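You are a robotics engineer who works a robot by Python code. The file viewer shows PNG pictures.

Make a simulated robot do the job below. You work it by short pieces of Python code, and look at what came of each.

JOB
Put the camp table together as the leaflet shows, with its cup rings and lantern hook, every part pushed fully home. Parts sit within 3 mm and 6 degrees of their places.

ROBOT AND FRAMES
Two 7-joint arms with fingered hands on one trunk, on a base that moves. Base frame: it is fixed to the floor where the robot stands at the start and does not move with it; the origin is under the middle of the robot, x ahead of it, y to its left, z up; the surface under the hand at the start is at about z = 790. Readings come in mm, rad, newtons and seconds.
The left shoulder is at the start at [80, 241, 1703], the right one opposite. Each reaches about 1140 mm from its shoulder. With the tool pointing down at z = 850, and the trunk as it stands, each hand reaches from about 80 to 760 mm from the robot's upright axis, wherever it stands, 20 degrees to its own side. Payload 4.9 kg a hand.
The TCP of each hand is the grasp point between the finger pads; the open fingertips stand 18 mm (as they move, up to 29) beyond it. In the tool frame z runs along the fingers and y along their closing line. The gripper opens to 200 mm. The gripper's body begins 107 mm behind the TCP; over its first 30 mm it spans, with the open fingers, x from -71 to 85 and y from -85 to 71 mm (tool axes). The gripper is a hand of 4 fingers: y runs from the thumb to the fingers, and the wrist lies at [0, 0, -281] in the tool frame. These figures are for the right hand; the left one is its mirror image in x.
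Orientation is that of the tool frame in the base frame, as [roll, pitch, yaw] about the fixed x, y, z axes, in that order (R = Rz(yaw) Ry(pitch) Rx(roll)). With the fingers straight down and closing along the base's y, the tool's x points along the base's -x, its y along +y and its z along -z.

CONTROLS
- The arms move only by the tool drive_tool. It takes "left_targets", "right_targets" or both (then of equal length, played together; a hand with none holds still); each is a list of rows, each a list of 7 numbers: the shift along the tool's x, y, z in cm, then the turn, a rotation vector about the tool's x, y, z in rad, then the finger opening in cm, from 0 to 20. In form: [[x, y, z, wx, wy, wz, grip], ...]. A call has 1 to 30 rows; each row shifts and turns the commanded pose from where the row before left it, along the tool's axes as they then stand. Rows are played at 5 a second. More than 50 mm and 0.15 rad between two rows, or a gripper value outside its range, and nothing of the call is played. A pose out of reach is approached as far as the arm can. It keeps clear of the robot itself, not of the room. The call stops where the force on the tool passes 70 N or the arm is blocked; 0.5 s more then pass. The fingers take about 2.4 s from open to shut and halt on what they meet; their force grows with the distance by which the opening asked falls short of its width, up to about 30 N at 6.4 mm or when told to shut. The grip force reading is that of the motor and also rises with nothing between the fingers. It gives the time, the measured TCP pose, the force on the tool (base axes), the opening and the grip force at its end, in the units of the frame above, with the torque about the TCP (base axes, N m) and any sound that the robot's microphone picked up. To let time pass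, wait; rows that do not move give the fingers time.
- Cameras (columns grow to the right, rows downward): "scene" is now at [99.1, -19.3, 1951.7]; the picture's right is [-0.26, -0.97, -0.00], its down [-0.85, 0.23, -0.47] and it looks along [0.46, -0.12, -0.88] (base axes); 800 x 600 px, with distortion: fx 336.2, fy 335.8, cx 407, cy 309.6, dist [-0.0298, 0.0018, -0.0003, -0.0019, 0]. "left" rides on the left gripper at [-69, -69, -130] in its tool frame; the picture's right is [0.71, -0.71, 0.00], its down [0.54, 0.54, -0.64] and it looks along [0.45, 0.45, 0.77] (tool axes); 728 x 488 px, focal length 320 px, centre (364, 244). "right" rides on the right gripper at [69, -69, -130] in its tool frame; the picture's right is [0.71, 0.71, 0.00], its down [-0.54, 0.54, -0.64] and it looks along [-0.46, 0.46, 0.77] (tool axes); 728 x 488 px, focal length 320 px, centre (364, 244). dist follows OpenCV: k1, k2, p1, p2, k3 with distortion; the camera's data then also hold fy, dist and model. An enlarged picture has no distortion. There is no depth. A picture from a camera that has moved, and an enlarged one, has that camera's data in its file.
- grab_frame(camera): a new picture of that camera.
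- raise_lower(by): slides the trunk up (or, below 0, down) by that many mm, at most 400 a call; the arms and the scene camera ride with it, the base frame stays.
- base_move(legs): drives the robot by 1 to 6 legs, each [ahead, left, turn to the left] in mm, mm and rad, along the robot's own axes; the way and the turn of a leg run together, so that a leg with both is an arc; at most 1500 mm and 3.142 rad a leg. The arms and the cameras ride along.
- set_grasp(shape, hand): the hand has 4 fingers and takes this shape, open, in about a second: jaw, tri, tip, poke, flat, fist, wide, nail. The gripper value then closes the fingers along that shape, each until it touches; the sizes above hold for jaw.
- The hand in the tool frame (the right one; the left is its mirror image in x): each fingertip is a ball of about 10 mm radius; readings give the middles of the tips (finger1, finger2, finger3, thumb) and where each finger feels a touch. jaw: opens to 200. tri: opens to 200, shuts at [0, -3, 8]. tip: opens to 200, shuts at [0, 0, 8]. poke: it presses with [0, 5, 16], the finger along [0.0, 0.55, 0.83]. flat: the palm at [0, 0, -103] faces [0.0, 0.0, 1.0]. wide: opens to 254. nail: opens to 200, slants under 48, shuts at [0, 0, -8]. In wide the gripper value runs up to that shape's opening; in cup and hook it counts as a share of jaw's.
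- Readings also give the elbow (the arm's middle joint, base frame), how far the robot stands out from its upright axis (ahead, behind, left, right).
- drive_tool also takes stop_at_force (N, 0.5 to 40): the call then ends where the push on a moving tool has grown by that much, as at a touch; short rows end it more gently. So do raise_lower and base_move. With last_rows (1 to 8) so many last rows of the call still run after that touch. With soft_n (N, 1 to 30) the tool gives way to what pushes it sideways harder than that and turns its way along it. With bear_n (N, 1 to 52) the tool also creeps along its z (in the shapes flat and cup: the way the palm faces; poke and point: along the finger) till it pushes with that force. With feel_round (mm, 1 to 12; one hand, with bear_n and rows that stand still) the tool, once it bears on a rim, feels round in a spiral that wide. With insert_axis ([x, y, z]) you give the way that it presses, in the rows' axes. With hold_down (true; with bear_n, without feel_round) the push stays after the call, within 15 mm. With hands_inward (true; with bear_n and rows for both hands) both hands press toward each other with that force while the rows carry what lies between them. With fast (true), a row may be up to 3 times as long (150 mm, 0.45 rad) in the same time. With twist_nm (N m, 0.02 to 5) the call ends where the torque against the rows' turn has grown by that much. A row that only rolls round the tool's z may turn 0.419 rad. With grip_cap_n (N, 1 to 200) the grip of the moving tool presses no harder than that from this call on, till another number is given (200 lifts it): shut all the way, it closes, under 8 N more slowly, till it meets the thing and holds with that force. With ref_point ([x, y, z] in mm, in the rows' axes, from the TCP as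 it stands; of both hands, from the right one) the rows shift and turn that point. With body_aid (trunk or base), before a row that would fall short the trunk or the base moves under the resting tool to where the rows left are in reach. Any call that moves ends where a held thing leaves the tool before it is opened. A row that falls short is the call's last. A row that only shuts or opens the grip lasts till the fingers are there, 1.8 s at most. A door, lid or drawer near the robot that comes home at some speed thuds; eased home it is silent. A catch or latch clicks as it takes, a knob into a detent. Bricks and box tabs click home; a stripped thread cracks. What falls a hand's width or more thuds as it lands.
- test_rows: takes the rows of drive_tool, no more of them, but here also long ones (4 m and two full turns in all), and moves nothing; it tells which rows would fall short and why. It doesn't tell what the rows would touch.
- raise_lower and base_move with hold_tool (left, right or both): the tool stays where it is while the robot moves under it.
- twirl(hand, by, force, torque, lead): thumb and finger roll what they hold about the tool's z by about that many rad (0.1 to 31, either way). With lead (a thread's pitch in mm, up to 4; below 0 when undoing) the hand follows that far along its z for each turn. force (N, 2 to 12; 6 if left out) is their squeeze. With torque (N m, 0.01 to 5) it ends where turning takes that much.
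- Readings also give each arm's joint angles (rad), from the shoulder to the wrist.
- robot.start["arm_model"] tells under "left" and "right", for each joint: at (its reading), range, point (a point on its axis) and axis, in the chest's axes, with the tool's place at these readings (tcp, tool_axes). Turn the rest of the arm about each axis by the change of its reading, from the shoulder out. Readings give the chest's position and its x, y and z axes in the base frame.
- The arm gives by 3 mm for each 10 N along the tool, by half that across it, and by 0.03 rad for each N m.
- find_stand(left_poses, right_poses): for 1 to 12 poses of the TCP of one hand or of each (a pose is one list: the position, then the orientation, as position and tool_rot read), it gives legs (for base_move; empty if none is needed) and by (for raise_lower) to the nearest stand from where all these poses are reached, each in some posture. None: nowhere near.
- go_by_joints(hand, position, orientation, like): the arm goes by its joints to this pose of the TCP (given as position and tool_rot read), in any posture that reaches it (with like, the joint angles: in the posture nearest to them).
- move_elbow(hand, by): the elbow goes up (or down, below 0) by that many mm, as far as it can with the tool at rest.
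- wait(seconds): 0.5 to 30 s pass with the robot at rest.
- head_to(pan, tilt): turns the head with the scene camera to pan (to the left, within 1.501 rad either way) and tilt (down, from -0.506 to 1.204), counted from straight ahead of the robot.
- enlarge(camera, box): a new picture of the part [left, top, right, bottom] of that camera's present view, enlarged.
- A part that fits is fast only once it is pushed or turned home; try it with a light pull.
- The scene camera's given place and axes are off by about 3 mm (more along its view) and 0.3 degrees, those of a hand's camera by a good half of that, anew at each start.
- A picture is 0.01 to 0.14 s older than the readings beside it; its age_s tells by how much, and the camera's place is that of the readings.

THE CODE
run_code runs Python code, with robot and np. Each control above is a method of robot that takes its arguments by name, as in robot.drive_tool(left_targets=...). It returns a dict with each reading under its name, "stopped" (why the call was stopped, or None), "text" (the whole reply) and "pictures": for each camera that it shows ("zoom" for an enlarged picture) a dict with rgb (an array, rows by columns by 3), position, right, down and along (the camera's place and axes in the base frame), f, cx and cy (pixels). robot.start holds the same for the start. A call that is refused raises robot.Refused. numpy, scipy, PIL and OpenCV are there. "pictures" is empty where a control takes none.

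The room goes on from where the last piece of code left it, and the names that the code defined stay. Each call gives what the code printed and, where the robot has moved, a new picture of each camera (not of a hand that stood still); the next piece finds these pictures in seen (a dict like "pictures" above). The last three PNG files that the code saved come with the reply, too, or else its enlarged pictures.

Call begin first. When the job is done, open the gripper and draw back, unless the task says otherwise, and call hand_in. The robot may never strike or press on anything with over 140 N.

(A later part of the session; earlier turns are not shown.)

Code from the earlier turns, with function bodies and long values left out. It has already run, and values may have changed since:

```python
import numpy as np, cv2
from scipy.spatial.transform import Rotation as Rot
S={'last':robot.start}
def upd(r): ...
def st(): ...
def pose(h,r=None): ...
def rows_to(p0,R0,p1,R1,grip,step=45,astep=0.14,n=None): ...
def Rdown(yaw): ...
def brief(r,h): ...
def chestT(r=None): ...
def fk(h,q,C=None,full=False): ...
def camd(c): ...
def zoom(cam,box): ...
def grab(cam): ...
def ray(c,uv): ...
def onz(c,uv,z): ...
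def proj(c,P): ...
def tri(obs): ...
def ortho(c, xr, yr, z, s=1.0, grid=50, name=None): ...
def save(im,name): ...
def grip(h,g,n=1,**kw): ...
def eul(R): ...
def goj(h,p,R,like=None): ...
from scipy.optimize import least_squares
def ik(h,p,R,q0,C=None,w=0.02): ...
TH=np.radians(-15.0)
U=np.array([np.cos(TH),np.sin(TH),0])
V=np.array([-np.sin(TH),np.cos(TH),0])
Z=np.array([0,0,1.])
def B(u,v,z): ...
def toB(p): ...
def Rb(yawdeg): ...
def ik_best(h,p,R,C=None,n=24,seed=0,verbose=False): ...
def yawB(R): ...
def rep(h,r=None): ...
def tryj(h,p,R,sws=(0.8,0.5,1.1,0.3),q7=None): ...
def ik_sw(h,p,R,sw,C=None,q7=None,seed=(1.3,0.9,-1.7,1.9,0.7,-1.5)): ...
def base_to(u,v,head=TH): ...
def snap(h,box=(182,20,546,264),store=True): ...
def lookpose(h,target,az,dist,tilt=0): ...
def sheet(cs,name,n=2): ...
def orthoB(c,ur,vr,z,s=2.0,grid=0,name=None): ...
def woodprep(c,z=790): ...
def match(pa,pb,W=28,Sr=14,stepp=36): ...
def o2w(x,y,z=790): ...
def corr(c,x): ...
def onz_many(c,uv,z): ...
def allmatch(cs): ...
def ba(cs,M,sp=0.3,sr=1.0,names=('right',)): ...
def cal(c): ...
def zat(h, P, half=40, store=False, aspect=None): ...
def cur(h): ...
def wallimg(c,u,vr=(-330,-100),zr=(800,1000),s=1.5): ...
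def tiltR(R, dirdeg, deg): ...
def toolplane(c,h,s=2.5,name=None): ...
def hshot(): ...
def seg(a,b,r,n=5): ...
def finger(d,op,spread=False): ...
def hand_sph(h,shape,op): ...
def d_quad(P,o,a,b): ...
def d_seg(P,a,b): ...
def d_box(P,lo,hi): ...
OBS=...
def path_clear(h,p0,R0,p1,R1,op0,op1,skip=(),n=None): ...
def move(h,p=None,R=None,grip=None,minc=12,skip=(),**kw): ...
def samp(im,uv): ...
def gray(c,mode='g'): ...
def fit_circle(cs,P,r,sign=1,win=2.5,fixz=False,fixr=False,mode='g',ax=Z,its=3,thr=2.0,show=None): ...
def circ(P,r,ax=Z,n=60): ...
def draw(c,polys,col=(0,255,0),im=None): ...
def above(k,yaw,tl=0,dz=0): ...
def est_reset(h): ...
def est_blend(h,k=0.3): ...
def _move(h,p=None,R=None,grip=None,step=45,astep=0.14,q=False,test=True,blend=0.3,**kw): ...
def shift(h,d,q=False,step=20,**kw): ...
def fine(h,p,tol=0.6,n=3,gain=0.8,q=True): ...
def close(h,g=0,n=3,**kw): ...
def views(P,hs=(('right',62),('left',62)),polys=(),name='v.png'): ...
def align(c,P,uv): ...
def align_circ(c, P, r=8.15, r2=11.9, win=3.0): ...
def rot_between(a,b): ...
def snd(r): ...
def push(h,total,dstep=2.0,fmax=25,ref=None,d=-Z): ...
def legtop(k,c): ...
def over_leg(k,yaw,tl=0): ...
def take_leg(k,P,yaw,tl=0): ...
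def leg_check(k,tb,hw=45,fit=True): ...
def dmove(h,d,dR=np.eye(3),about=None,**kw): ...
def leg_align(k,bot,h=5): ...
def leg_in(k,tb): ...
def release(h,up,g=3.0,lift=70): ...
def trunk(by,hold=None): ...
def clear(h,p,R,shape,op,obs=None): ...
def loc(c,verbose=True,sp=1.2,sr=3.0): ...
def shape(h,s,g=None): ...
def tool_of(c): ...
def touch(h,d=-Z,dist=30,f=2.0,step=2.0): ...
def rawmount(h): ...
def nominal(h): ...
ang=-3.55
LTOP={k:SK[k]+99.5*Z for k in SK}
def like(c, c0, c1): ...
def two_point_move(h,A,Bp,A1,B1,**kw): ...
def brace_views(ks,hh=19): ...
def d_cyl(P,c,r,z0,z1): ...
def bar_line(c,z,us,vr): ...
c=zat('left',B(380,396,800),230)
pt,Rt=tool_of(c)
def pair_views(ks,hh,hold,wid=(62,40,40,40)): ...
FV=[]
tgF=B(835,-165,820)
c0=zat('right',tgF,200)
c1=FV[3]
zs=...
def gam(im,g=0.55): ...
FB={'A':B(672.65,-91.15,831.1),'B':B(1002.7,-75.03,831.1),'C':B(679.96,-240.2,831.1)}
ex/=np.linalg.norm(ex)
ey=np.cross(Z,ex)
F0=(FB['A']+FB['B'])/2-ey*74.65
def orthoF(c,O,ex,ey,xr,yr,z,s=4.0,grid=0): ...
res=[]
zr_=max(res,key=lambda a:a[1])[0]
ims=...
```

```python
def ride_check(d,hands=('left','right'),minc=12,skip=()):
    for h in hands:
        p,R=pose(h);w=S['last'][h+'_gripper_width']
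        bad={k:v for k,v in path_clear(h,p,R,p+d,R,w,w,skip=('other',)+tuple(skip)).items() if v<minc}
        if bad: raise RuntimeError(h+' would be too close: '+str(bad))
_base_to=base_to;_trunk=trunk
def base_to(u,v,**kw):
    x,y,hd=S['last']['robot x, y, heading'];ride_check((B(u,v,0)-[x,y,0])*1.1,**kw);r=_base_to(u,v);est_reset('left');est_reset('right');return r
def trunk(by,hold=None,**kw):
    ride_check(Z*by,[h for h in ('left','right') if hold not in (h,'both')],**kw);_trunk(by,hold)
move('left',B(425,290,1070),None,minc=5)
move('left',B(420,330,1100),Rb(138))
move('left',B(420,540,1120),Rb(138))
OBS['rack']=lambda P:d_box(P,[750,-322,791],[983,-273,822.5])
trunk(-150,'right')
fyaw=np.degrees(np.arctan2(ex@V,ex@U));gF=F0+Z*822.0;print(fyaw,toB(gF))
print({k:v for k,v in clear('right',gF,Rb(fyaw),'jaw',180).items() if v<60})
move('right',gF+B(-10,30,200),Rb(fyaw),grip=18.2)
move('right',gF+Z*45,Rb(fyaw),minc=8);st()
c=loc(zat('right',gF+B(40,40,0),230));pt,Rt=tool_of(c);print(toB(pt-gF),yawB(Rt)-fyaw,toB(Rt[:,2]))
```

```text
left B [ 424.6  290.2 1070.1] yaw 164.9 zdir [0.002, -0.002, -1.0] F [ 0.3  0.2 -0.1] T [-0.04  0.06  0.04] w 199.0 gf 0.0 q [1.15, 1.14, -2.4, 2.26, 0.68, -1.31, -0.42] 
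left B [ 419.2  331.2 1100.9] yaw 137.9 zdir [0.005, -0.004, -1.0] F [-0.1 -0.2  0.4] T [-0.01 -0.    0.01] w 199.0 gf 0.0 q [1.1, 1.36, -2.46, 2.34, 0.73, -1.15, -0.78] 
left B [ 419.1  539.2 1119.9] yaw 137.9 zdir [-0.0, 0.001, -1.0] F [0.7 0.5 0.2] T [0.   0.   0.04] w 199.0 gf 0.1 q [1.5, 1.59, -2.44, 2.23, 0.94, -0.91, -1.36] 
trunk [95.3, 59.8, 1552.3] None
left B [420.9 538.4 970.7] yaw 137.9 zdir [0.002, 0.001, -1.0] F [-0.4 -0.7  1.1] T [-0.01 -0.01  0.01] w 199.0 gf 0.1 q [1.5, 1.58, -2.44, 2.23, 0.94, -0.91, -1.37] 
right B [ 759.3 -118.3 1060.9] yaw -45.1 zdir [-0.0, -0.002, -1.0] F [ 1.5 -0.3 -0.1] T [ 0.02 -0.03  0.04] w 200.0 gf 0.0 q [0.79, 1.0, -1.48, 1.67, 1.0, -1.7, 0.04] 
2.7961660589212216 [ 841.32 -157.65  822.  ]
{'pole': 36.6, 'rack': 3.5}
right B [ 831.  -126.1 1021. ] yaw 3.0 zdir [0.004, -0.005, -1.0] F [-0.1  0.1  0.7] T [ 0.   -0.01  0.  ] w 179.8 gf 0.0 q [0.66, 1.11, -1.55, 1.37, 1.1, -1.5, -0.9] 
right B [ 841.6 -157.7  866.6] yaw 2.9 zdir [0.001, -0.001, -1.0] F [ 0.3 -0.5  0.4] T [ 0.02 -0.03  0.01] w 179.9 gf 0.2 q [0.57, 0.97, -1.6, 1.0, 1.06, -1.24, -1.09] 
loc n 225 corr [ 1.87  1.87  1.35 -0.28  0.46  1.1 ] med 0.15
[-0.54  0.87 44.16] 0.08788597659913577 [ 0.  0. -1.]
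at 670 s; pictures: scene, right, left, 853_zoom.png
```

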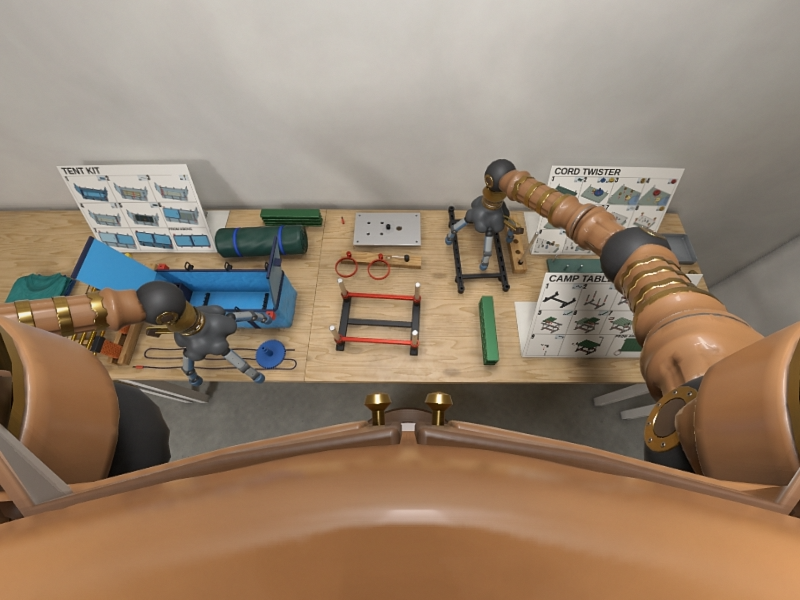

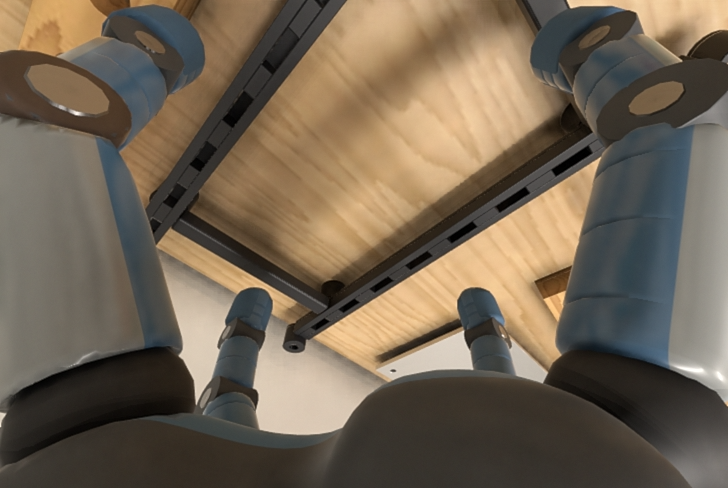

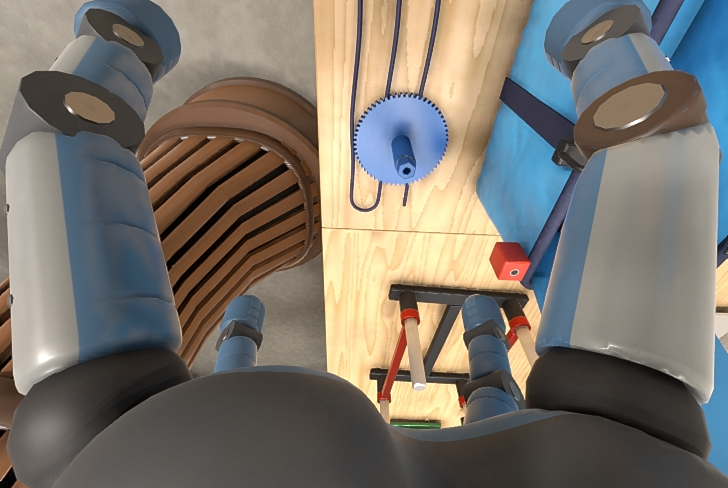

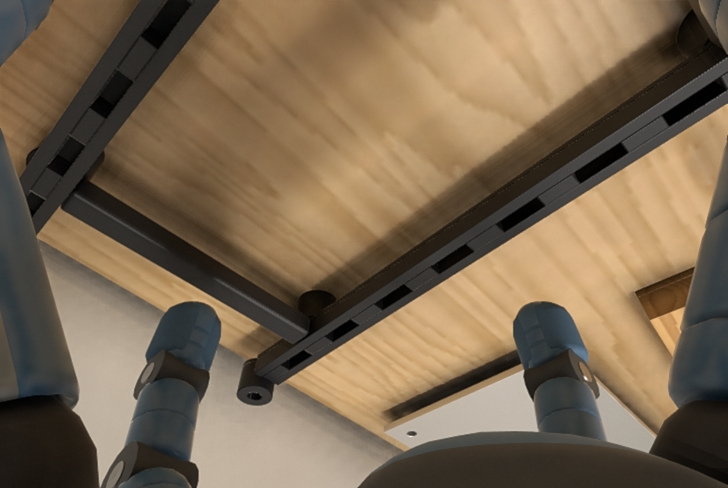

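```python
shape('right','tip',17.8)
shift('right',B(0.5,-0.8,-22),step=8,stop_at_force=2)
r=shift('right',B(0,0,-22),step=4,stop_at_force=2)
if not r['stopped']:
    r=close('right',15.6,4,grip_cap_n=200);print(r.get('right_touch'))
```

```text
right B [ 841.5 -157.7  867. ] yaw 2.9 zdir [0.006, 0.001, -1.0] F [-0.2 -0.3  0.4] T [ 0.01 -0.01  0.02] w 174.9 gf 0.0 q [0.57, 0.97, -1.6, 1.0, 1.06, -1.24, -1.09] 
   tips [[144.1, 0.2, -12.0], [0.3, 96.3, 9.3], [-145.4, 0.5, -12.3], [-0.2, -97.3, 9.6]]
right B [ 841.5 -159.2  844.4] yaw 2.9 zdir [0.004, 0.001, -1.0] F [ 0.3 -0.3  0.1] T [ 0.02 -0.04  0.  ] w 176.6 gf 0.1 q [0.54, 0.95, -1.58, 0.93, 1.06, -1.2, -1.12] 
right B [ 841.3 -157.4  822.1] yaw 2.9 zdir [0.004, 0.001, -1.0] F [-0.1  0.3 -0.4] T [-0.01 -0.   -0.01] w 176.6 gf 0.2 q [0.5, 0.93, -1.57, 0.85, 1.06, -1.16, -1.16] 
right B [ 841.5 -157.6  822.4] yaw 2.9 zdir [0.008, 0.001, -1.0] F [-1.4  0.9  0.1] T [ 0.   -0.13  0.02] w 160.0 gf 17.8 q [0.5, 0.93, -1.57, 0.85, 1.06, -1.16, -1.16] 
   tips [[131.9, 0.2, -2.1], [0.0, 89.0, 8.5], [-129.0, 0.6, 0.1], [0.2, -92.1, 8.6]]
[[123.3, 0.1, -1.0], [0.4, 82.0, 8.1], [-121.2, -0.1, 2.1], [0.1, -85.5, 5.9]]
at 677 s; pictures: scene, right
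```

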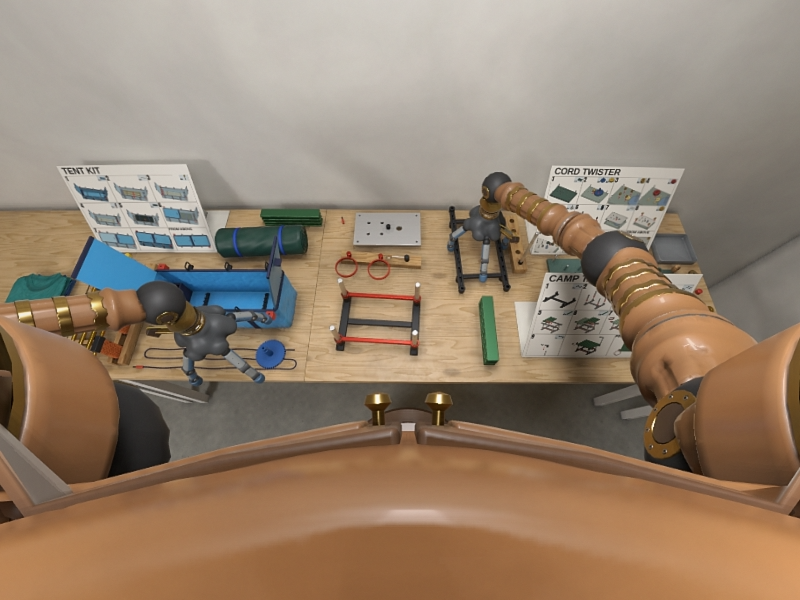

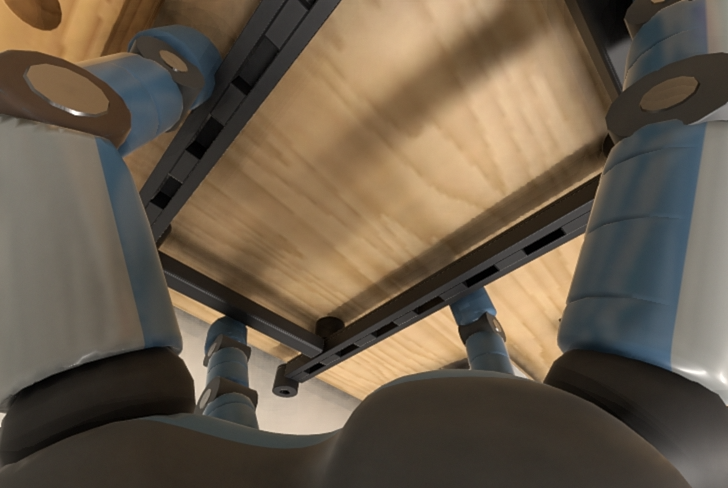

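```python
r=st();print(r['right_finger_force'],r['right_fingertips'],r.get('right_touch'))
est_reset('right');ca=cur('right')
shift('right',[0,0,15],step=3,stop_at_force=10);r=st();print(r['right_mean force'],r['right_torque'],r['right_finger_force'],r['right_fingertips'],r.get('right_touch'))
cb=cur('right');sheet([ca,cb],'v.png')
```

```text
18.3 [[131.0, 1.0, -2.7], [0.0, 89.0, 8.5], [-129.0, 0.6, 0.1], [0.2, -92.1, 8.6]] [[123.5, -0.4, -0.1], [-0.1, 81.6, 8.4], [-120.3, -0.4, 1.7], [0.9, -85.5, 6.2]]
right B [ 842.2 -159.5  837.6] yaw 2.9 zdir [0.004, -0.001, -1.0] F [ 0.7  0.6 -2. ] T [0.02 0.01 0.01] w 160.0 gf 18.3 q [0.53, 0.94, -1.57, 0.91, 1.04, -1.19, -1.13] 
[-0.02, 0.27, -1.39] [-0.02, -0.01, -0.03] 18.0 [[131.0, 1.0, -2.7], [0.0, 89.0, 8.5], [-129.0, 0.6, 0.1], [0.2, -92.1, 8.6]] [[123.3, 0.3, -0.2], [0.3, 81.7, 7.7], [-121.3, -0.5, 2.1], [0.1, -85.8, 5.6]]
at 680 s; pictures: scene, right, v.png
```

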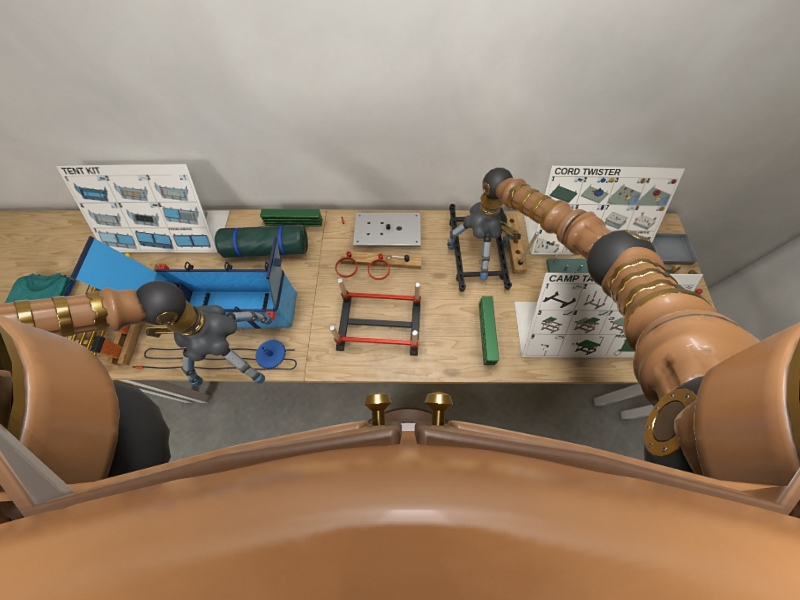

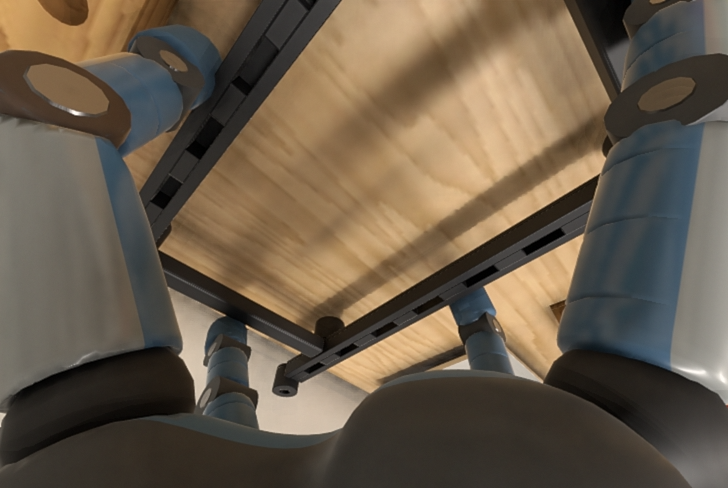

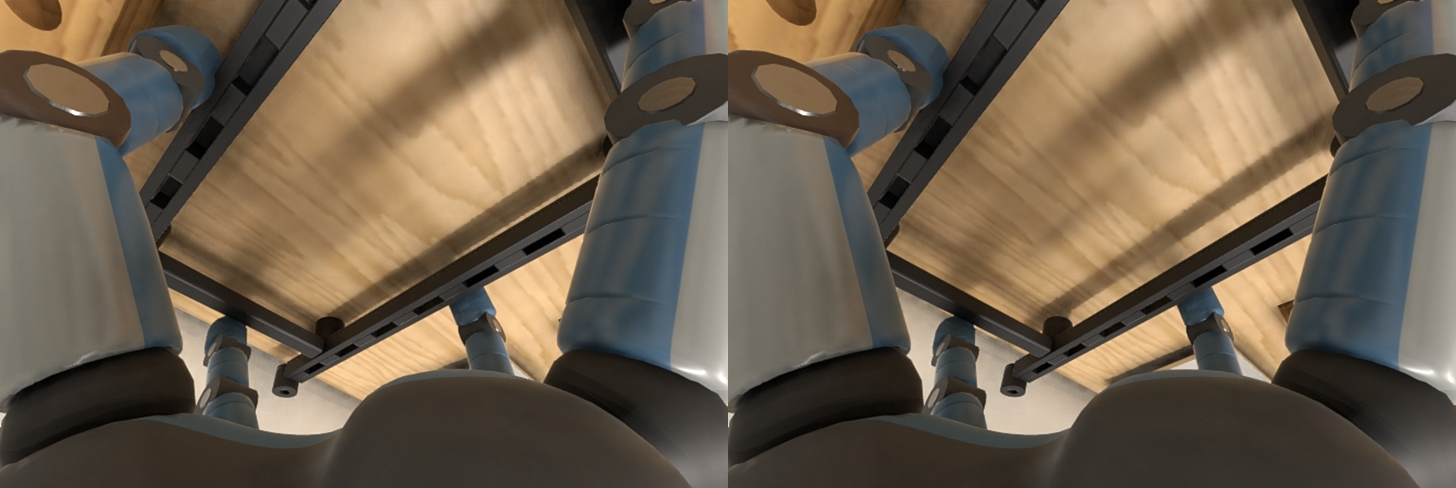

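```python
move('right',gF+B(-5,15,70),None,minc=3,step=15)
move('right',B(790,-50,1000),None,step=25)
trunk(150,'right')
move('right',B(700,70,1005),Rb(45),step=25,astep=0.1)
CEN=np.mean([LTOP[k] for k in LTOP],0);print(toB(CEN))
move('right',B(*toB(CEN)[:2],1000),Rb(90+ang),step=25,astep=0.1);r=st();print(r['right_fingertips'],r.get('right_touch'))
```

```text
right B [ 835.6 -144.1  891.7] yaw 2.8 zdir [0.006, -0.003, -1.0] F [-0.7 -0.2 -1.6] T [-0.03  0.   -0.01] w 160.0 gf 18.0 q [0.6, 0.99, -1.6, 1.1, 1.04, -1.29, -1.03] 
right B [ 791.9  -51.3 1001. ] yaw 2.7 zdir [0.003, 0.002, -1.0] F [ 0.2 -0.8 -1.2] T [ 0.05 -0.02  0.  ] w 160.0 gf 18.4 q [0.61, 1.06, -1.58, 1.46, 1.06, -1.5, -0.74] 
trunk [95.9, 61.3, 1700.5] None
left B [ 419.9  538.2 1119.6] yaw 137.9 zdir [0.001, -0.0, -1.0] F [-0.1  0.1 -0.3] T [ 0.01 -0.01 -0.02] w 199.0 gf 0.2 q [1.51, 1.58, -2.44, 2.23, 0.94, -0.91, -1.36] 
right B [792.4 -49.5 999.4] yaw 2.8 zdir [-0.0, 0.006, -1.0] F [-0.   0.1 -1.6] T [ 0.01 -0.03 -0.01] w 160.0 gf 18.4 q [0.51, 0.92, -1.64, 1.14, 0.99, -1.26, -0.86] 
right B [ 700.7   68.8 1004.1] yaw 45.1 zdir [-0.0, -0.003, -1.0] F [-0.1 -0.4 -1.7] T [-0.03 -0.02  0.02] w 160.0 gf 18.4 q [0.42, 0.94, -1.79, 1.37, 0.96, -1.27, -1.24] 
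[562.5  173.46 934.88]
right B [560.2 173.7 998.4] yaw 86.4 zdir [0.002, 0.003, -1.0] F [-0.2  1.1 -1.1] T [ 0.03  0.01 -0.01] w 160.0 gf 18.4 q [0.26, 0.96, -1.95, 1.56, 0.92, -1.25, -1.54] 
[[130.4, -1.0, -0.6], [0.0, 89.0, 8.5], [-129.0, 0.6, 0.1], [0.2, -92.1, 8.6]] [[123.3, 0.0, 0.3], [0.1, 81.8, 7.8], [-121.9, 0.2, 2.6], [0.5, -86.4, 5.5]]
at 690 s; pictures: scene, right, left
```

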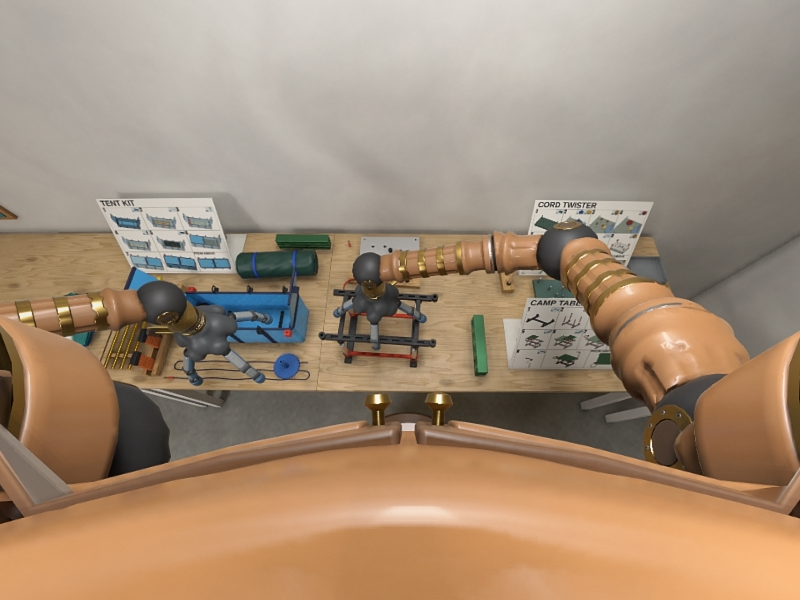

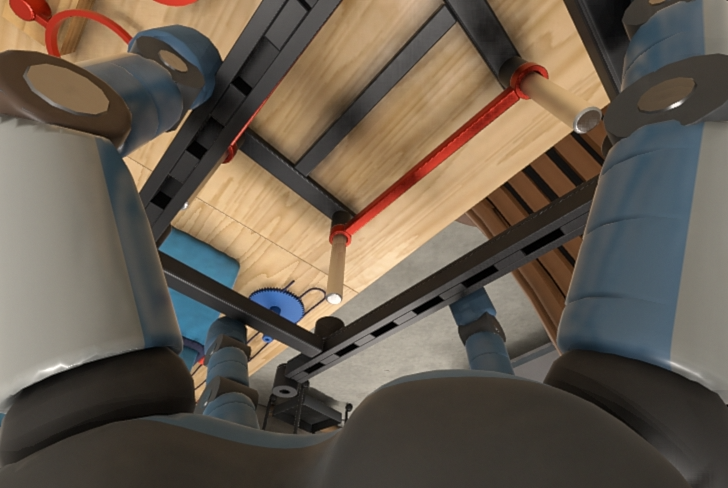

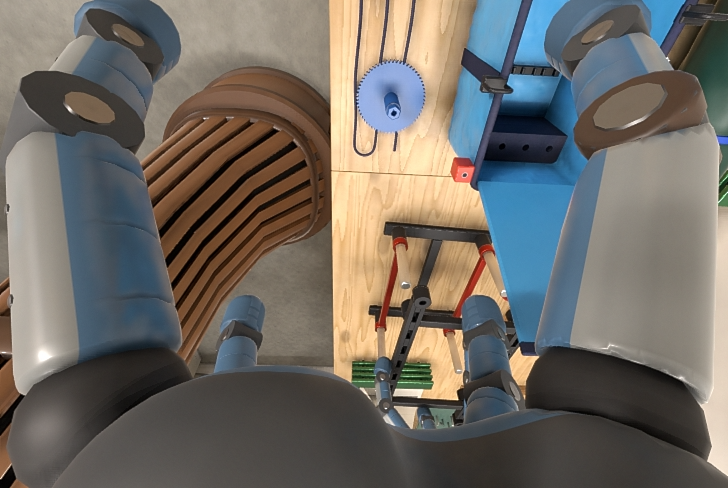

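```python
SLX=np.array([-128.8,-92,-55.2,-18.4,18.4,55.2,92,128.8])+0.1
def frame_segs():
    s=[]
    for y in (74.5,-74.5):
        for x_ in SLX:
            c4=[(x_-10.6,y-3.5),(x_+10.6,y-3.5),(x_+10.6,y+3.5),(x_-10.6,y+3.5)]
            for i in range(4): s.append((np.array([*c4[i],0.]),np.array([*c4[(i+1)%4],0.])))
        for e in (-8.75,8.75):
            for x0,x1 in ((-155,-125),(-100,-20),(20,100),(125,155)): s.append((np.array([x0,y+e,0.]),np.array([x1,y+e,0.])))
    for cx,cy,r in ((-165.2,74.6,4.15),(165.2,74.6,4.15),(-165.2,-74.6,5.0),(-165.2,74.6,10.2),(165.2,74.6,10.2),(-165.2,-74.6,10.2)):
        A=np.linspace(0,2*np.pi,13);P=np.stack([cx+r*np.cos(A),cy+r*np.sin(A),np.full(13,7.1)],1)
        s+=[(P[i],P[i+1]) for i in range(12)]
    return s
FSEG=frame_segs()
def track(cs,segs,O,R,wins=(2.5,1.5,0.8,0.6),prior=(2,2,2,20,20,20),dens=2.5,mode='g',thr=1.5,mask=None):
    P=[];T=[]
    for a,b in segs:
        L=np.linalg.norm(b-a);n=max(1,int(L/dens))
        for t in (np.arange(n)+.5)/n: P.append(a+t*(b-a));T.append((b-a)/L)
    P=np.array(P);T=np.array(T);x=np.zeros(6)
    def ap(x): return O+x[:3],Rot.from_rotvec(x[3:]/1000).as_matrix()@R
    for win in wins:
        o,Rr=ap(x);W=o+P@Rr.T;ob=[]
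        for c in cs:
            dep=(W-c['p'])@c['R'][:,2];uv=proj(c,W);t=proj(c,W+0.5*T@Rr.T)-uv;t/=np.linalg.norm(t,axis=1)[:,None]+1e-9;n=np.stack([t[:,1],-t[:,0]],1)
            sc=c['f']/np.maximum(dep,1);ts=np.linspace(-win,win,25)
            H,Wd=c['rgb'].shape[:2];ok=(dep>20)&(uv[:,0]>4)&(uv[:,0]<Wd-4)&(uv[:,1]>4)&(uv[:,1]<H-4)
            idx=np.nonzero(ok)[0]
            if len(idx)==0: continue
            q=uv[idx,None,:]+n[idx,None,:]*(ts[None,:,None]*sc[idx,None,None])
            g=samp(gray(c,mode),q.reshape(-1,2)).reshape(len(idx),-1)
            if mode=='g': g=40*np.log(g+12)
            dg=np.nan_to_num(np.abs(np.gradient(g,ts,axis=1)));k=dg.argmax(1);good=(k>0)&(k<24)&(dg.max(1)>thr)
            ob.append((c,idx[good],q[np.arange(len(idx)),k][good],n[idx][good],sc[idx][good]))
        def f(x):
            o,Rr=ap(x);res=[]
            for c,i,q,n,sc in ob:
                d=((proj(c,o+P[i]@Rr.T)-q)*n).sum(1)/sc/0.2;res.append(np.sign(d)*np.sqrt(np.log1p(d*d))*0.5)
            return np.r_[np.concatenate(res),x/np.array(prior)]
        s=least_squares(f,x);x=s.x
    o,Rr=ap(x);e=np.concatenate([((proj(c,o+P[i]@Rr.T)-q)*n).sum(1)/sc for c,i,q,n,sc in ob])
    print('track shift',toB(x[:3]),'rot mrad',toB(x[3:]),'n',len(e),'med',np.median(abs(e)).round(2));return o,Rr
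def segpolys(segs,O,R): return [O+np.array([a,b])@R.T for a,b in segs]
ca1=loc(ca);OF=F0+824*Z;RF=np.array([ex,ey,Z]).T
o_c=ca1['R'].T@(OF-ca1['p']);R_c=ca1['R'].T@RF     # frame in camera axes at the grasp
def hand_views(h,pts,hw=70,wide=B(560,170,860)):
    c0=zat(h,wide,220);c1=loc(c0);return [like(zat(h,P,hw),c0,c1) for P in pts],c1
c_=cur('right');O_=c_['p']+c_['R']@o_c;R_=c_['R']@R_c
zs,c1=hand_views('right',[O_+R_@np.array(v) for v in ((-55,74,0),(60,74,0),(150,74,0),(20,-74,0),(80,-74,0))],75)
O_=c1['p']+c1['R']@o_c;R_=c1['R']@R_c
O1,R1=track(zs,FSEG,O_,R_,prior=(2,2,0.7,4,4,10))
sheet([draw(z,segpolys(FSEG,O1,R1),im=gam(z['rgb'])) for z in zs[:4]],'v.png')
FSK={'FR':(-114.55,74.68),'FL':(114.55,74.68),'BR':(-114.55,-74.68),'BL':(114.55,-74.68)}
for k,v in FSK.items():print(k,toB(O1+R1@np.array([*v,-32.6])-LTOP[k]))
```

```text
loc n 259 corr [ 1.32  1.16  0.5   0.25 -1.65  0.34] med 0.2
loc n 895 corr [ 0.4  -1.17  0.18 -1.56  0.18 -1.77] med 0.15
track shift [1.94 0.07 0.27] rot mrad [-0.39 -0.49  2.06] n 512 med 0.1
FR [ 1.5  -3.15 34.31]
FL [ 2.73 -3.74 31.93]
BR [ 1.71 -4.49 34.87]
BL [ 2.84 -4.85 31.99]
at 690 s; pictures: v.png
```

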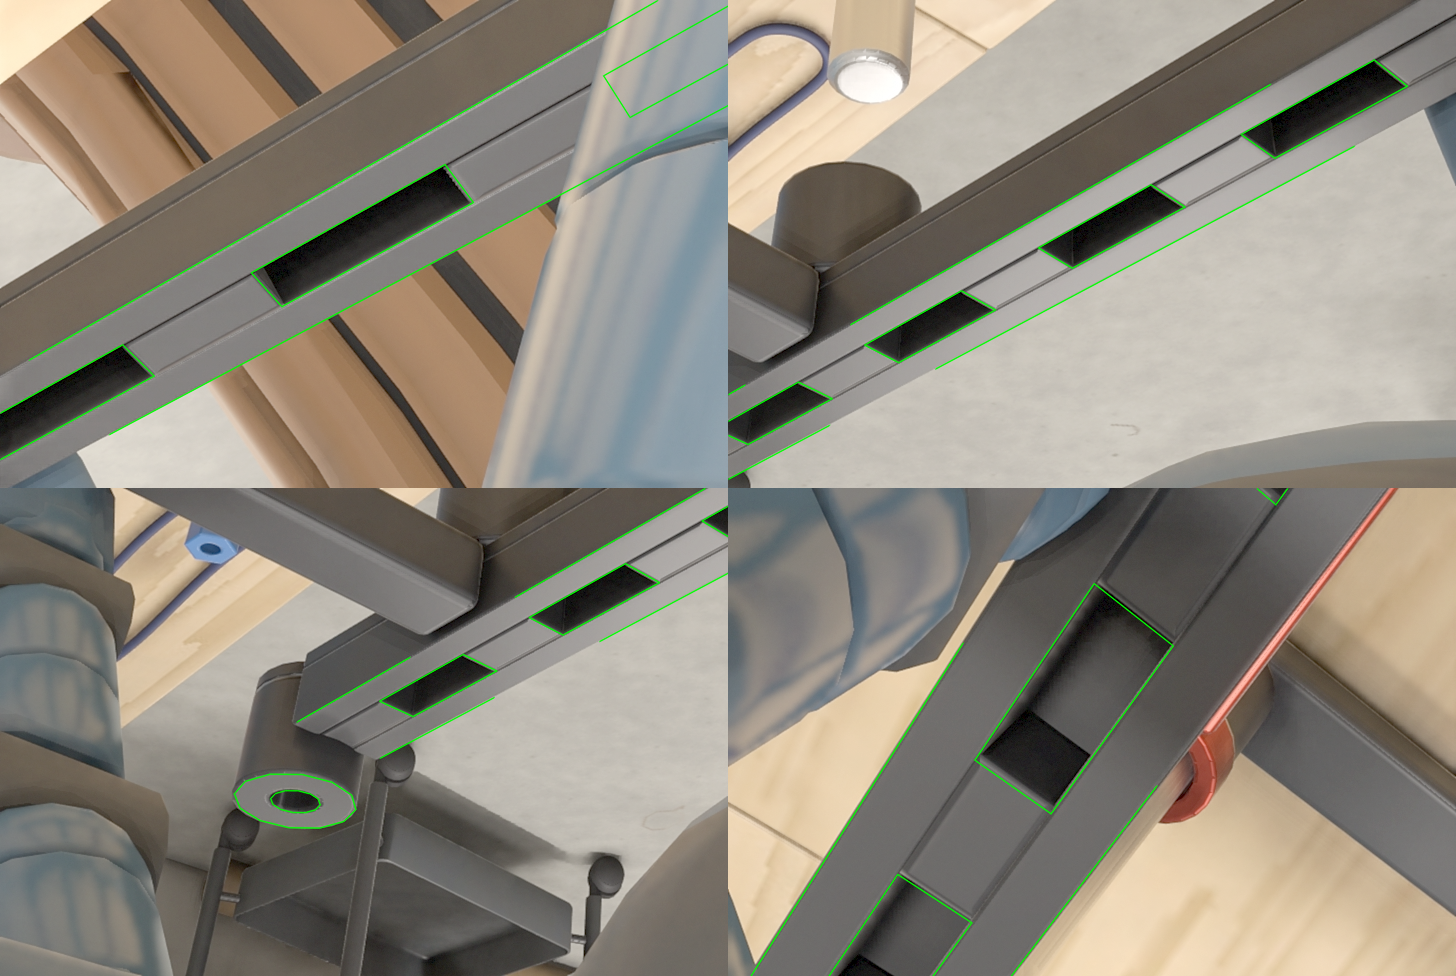

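```python
o_c=c1['R'].T@(O1-c1['p']);R_c=c1['R'].T@R1
def kabsch(A,Bq):
    a=A.mean(0);b=Bq.mean(0);Uu,s_,Vt=np.linalg.svd((A-a).T@(Bq-b));D=np.diag([1,1,np.sign(np.linalg.det(Vt.T@Uu.T))]);return Vt.T@D@Uu.T,a,b
def frame_now():
    st();c1=loc(zat('right',B(560,170,860),220));O=c1['p']+c1['R']@o_c;R=c1['R']@R_c
    A=np.array([O+R@np.array([*v,-32.6]) for v in FSK.values()]);T=np.array([LTOP[k]*[1,1,0]+935*Z for k in FSK])
    print((np.array([toB(d) for d in A-T])).round(1).tolist());return O,R,A,T,c1
def frame_to(hh):
    O,R,A,T,c1=frame_now();dR,a,b=kabsch(A,T+hh*Z);dmove('right',b-a,dR,a,stop_at_force=3)
frame_to(8);frame_to(5)
O,R,A,T,c1=frame_now()
cl=zat('left',LTOP['FL']+5*Z,40);cr=zat('right',LTOP['FL']+5*Z,40)
sheet([gam(cl['rgb']),gam(cr['rgb'])],'v.png')
```

```text
loc n 904 corr [ 0.34 -1.2   0.24 -1.69  0.24 -1.72] med 0.16
[[1.5, -3.4, 34.2], [2.7, -4.0, 31.5], [1.7, -4.8, 34.8], [2.9, -5.1, 32.0]]
right B [559.9 176.7 976. ] yaw 86.8 zdir [-0.001, 0.01, -1.0] F [-0.7 -0.1 -1.4] T [ 0.01 -0.01 -0.02] w 160.1 gf 17.9 q [0.25, 0.93, -1.96, 1.5, 0.91, -1.21, -1.57] 
loc n 791 corr [ 0.43 -0.2   0.17 -0.23  0.46  0.21] med 0.14
[[0.0, 0.9, 8.1], [-0.9, 0.5, 8.8], [0.3, 0.9, 7.9], [-0.7, 0.7, 8.6]]
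right B [561.2 175.6 970.7] yaw 86.8 zdir [-0.001, 0.014, -1.0] F [ 0.4 -0.6 -1.5] T [-0.01 -0.07 -0.01] w 160.1 gf 18.0 q [0.25, 0.93, -1.96, 1.49, 0.91, -1.2, -1.58] 
loc n 878 corr [-0.96  0.83  0.04  0.56  0.18 -0.36] med 0.15
[[1.5, -0.9, 6.1], [0.7, -1.4, 4.7], [1.8, -0.9, 5.9], [0.9, -1.1, 4.5]]
at 695 s; pictures: scene, right, v.png
```

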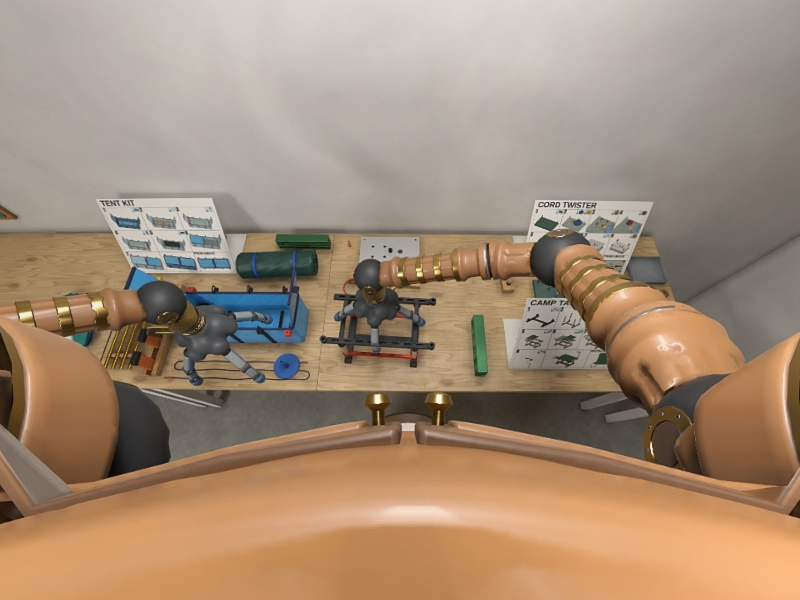

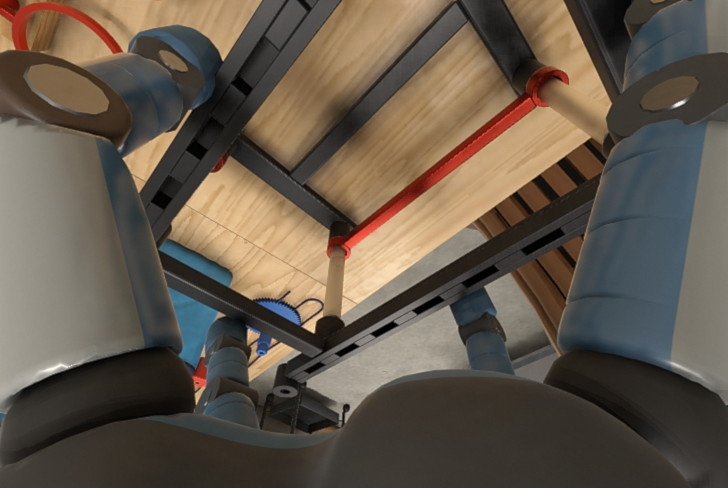

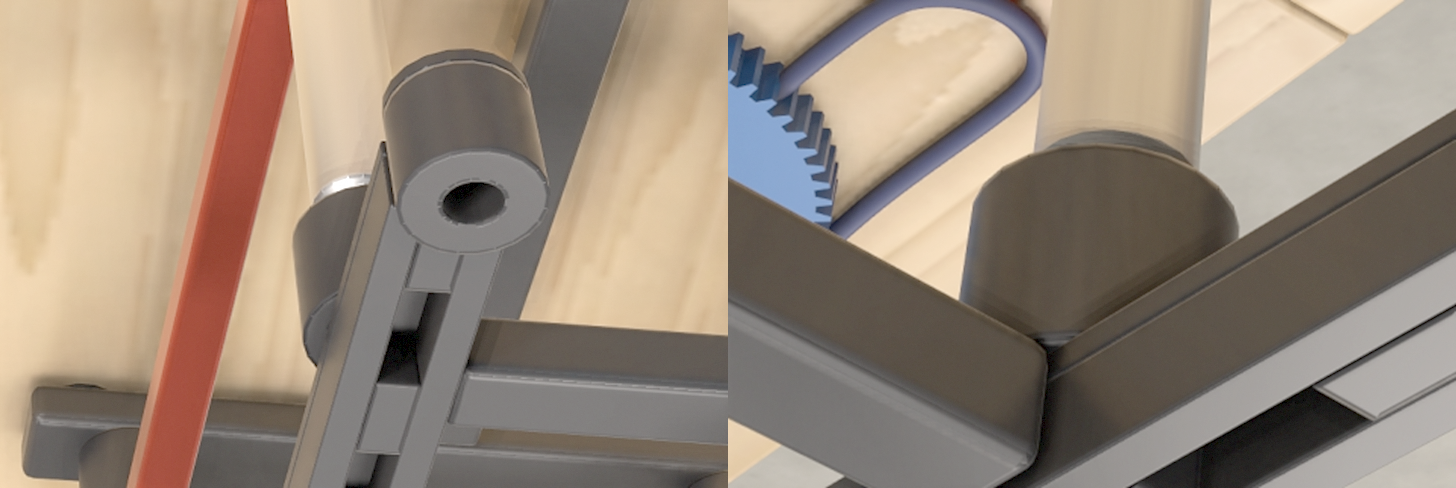

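```python
for i in range(4):
    e=(T-A).mean(0)*[1,1,0]
    if np.linalg.norm(e)<0.5:break
    shift('right',e*0.8,q=True);O,R,A,T,c1=frame_now()
r=shift('right',[0,0,-14],step=1.5,stop_at_force=4)
O,R,A,T,c1=frame_now();print(S['last']['right_mean force'],S['last']['right_torque'])
```

```text
loc n 825 corr [ 0.51 -0.4  -0.28  0.42  1.35  0.67] med 0.15
[[0.4, 0.3, 6.8], [-0.4, -0.2, 5.4], [0.7, 0.3, 6.7], [-0.3, 0.0, 5.2]]
right B [560.3 175.3 957.2] yaw 86.8 zdir [-0.001, 0.004, -1.0] F [-0.1  0.4 -1.2] T [-0.02 -0.03  0.04] w 160.1 gf 18.2 q [0.23, 0.91, -1.96, 1.45, 0.91, -1.19, -1.59] 
loc n 855 corr [-0.23  0.22  0.2  -0.03  1.71  0.19] med 0.14
[[0.4, 0.1, -7.7], [-0.6, -0.4, -9.2], [0.7, 0.1, -7.8], [-0.3, -0.1, -9.4]]
[-0.19, -0.64, -1.51] [-0.02, -0.02, 0.04]
at 698 s; pictures: scene, right, 910_zoom.png, 914_zoom.png
```

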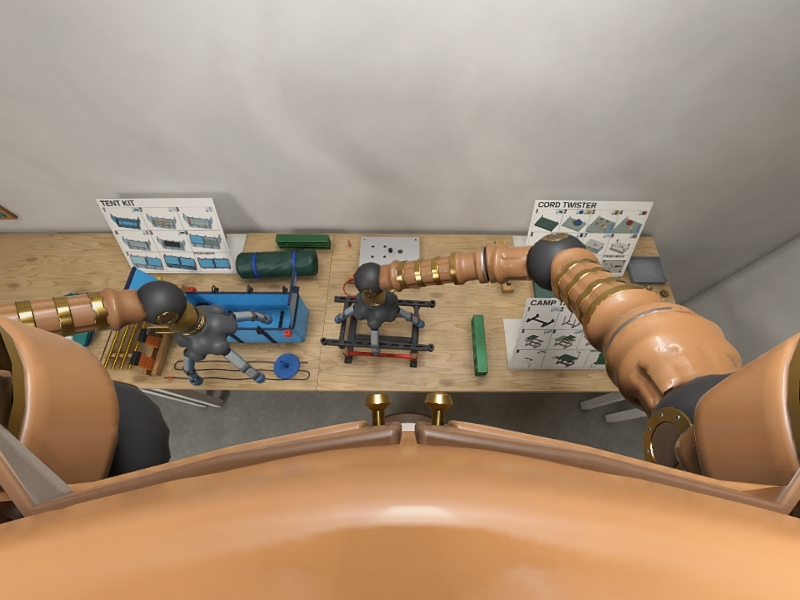

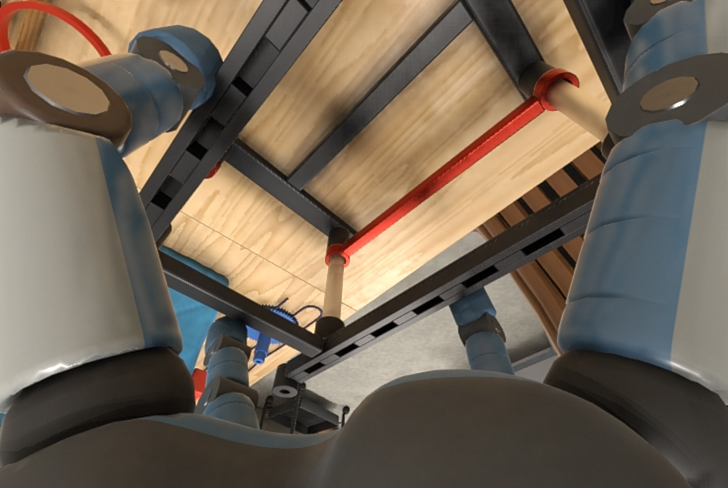

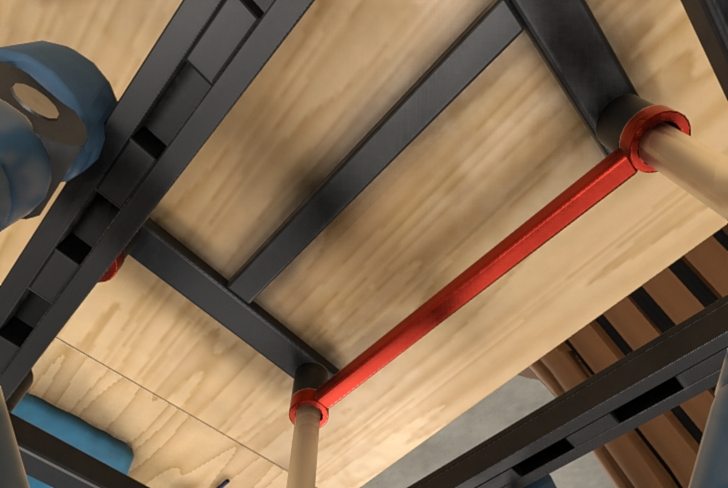

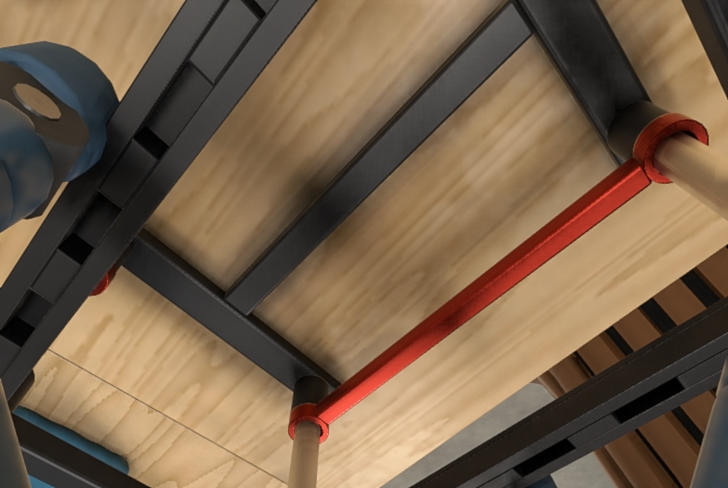

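```python
r=push('right',26,2,24);print(r['right_fingertips'])
```

```text
z 956.0 F [-0.2 -0.2 -1.5] T [0.   0.   0.02] w 160.1 
  z 955.3 F [ 0.1 -0.6 -1.3] T [-0.03  0.01  0.01] w 160.1 
  z 951.9 F [ 0.  -0.5 -1. ] T [ 0.02 -0.01 -0.01] w 160.1 
  z 949.3 F [ 1.1 -0.6 -0.7] T [-0.07 -0.03 -0.03] w 160.0 
  z 948.4 F [ 0.6 -0.5 -1.4] T [-0.01 -0.03  0.  ] w 160.1 
  z 946.5 F [ 0.1 -0.7  0.6] T [ 0.03 -0.03  0.  ] w 160.1 
  z 946.3 F [-0.1 -1.9  4.5] T [ 0.05 -0.02  0.02] w 159.9 
   >> heard: snap
  z 945.8 F [-0.1 -3.8  9.8] T [ 0.12 -0.11 -0.01] w 159.4 
  z 944.4 F [-0.7 -4.5 12.8] T [ 0.04 -0.12  0.01] w 158.8 
  z 944.7 F [-0.6 -4.5 16.9] T [-0.07 -0.09 -0.03] w 158.8 
  z 944.7 F [-1.  -3.5 20.3] T [-0.14 -0.1  -0.04] w 158.8 
  z 942.2 F [-0.5 -3.3 23.6] T [-0.24 -0.08 -0.06] w 158.9 
  z 942.6 F [-1.6 -3.6 25.1] T [-0.2  -0.19 -0.08] w 158.9 
[[134.4, -0.1, -4.6], [1.2, 90.4, 6.7], [-129.3, 0.9, -0.8], [0.2, -92.1, 8.6]]
at 711 s; pictures: scene, right
```

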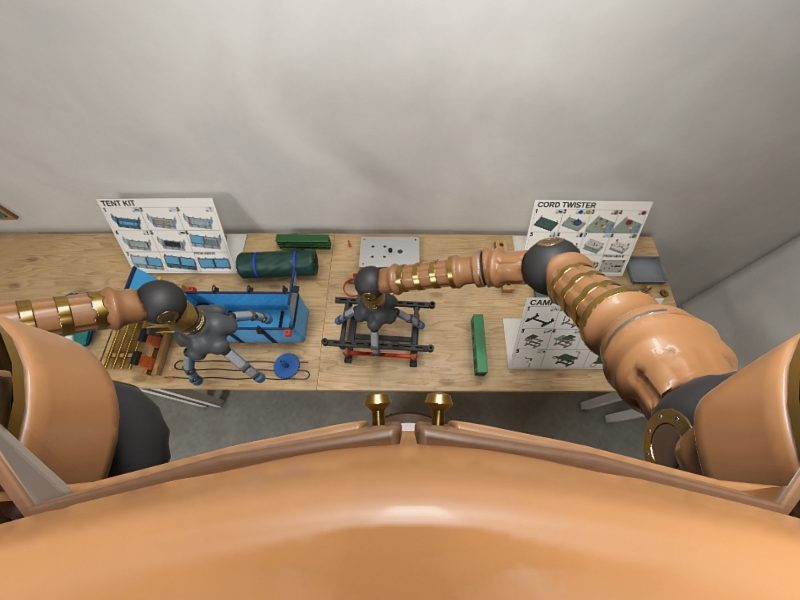

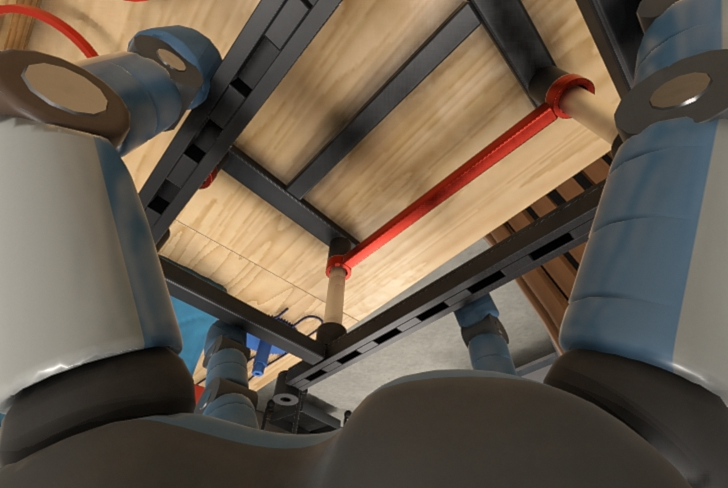

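```python
release('right',11,18.5,0)
close('right',19,2)
shift('right',[0,0,60],step=10)
shape('right','jaw',20)
TV=[]
for p,R in [(B(540,130,1100),tiltR(Rb(45),90,-18)),(B(500,170,1110),tiltR(Rb(-45),0,-15))]:
    try:
        move('right',p,R);st();c0=zat('right',B(560,170,900),215);c1=loc(c0);TV.append(c1)
    except RuntimeError as e:print(e)
Ot=O.copy();Ot[2]=948.6;Rt_=Rot.from_euler('z',TH+np.radians(90+ang)).as_matrix()
OT,RT=track(TV,FSEG,Ot,Rt_)
print(toB(OT),toB(RT[:,0]),toB(RT[:,2]),np.degrees(np.arctan2(RT[:,0]@V,RT[:,0]@U)))
sheet([draw(z,segpolys(FSEG,OT,RT),im=gam(z['rgb'])) for z in TV],'v.png')
```

```text
right B [560.6 177.1 943.3] yaw 86.7 zdir [-0.001, 0.007, -1.0] F [-0.9  0.1 -0.1] T [-0.    0.04  0.  ] w 183.8 gf 0.0 q [0.22, 0.89, -1.96, 1.42, 0.9, -1.16, -1.61] 
   tips [[145.1, -0.2, -11.5], [-0.1, 102.6, 8.5], [-145.8, -0.2, -13.3], [0.4, -102.4, 8.4]]
right B [560.6 177.1 943.3] yaw 86.7 zdir [-0.001, 0.007, -1.0] F [ 0.5 -0.8  0.5] T [-0.02  0.   -0.01] w 189.6 gf 0.1 q [0.22, 0.89, -1.96, 1.42, 0.9, -1.16, -1.61] 
   tips [[145.7, 0.2, -12.9], [-0.1, 104.6, 8.1], [-145.8, -0.2, -13.3], [0.3, -104.5, 8.0]]
right B [ 559.7  176.9 1002.5] yaw 86.7 zdir [-0.001, 0.007, -1.0] F [ 0.6 -0.  -0.7] T [ 0.02 -0.   -0.02] w 189.6 gf 0.0 q [0.26, 0.96, -1.94, 1.56, 0.92, -1.26, -1.56] 
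right B [ 559.8  176.9 1003. ] yaw 86.7 zdir [-0.001, 0.007, -1.0] F [-0.4  0.3  0.2] T [-0.04 -0.03  0.02] w 199.9 gf 0.1 q [0.26, 0.96, -1.94, 1.57, 0.92, -1.26, -1.56] 
   tips [[109.5, -0.5, 8.6], [-0.1, 110.6, 7.5], [-109.8, 0.1, 8.3], [0.3, -110.3, 7.8]]
right B [ 538.6  130.5 1099.9] yaw 46.1 zdir [-0.004, -0.309, -0.951] F [ 0.1 -0.2  0.3] T [-0.02  0.    0.01] w 199.7 gf 0.1 q [0.22, 0.96, -1.79, 1.7, 0.94, -1.78, -0.76] 
loc n 1122 corr [-0.7   0.4   0.74  0.46 -0.22  0.54] med 0.16
right B [ 498.7  169.5 1110.3] yaw -44.1 zdir [-0.258, -0.004, -0.966] F [-0.2 -0.1  0.9] T [ 0.03 -0.   -0.01] w 199.7 gf 0.1 q [0.37, 0.73, -1.59, 1.74, 0.99, -1.74, 0.58] 
loc n 1575 corr [ 0.09  0.98 -0.62  0.57 -1.96  0.87] med 0.16
track shift [-0.31 -0.58 -1.44] rot mrad [-1.33 -3.11  3.91] n 1210 med 0.22
[562.27 173.02 947.16] [ 0.06  1.   -0.  ] [-0.  0.  1.] 86.67400141316779
at 722 s; pictures: scene, right, v.png
```

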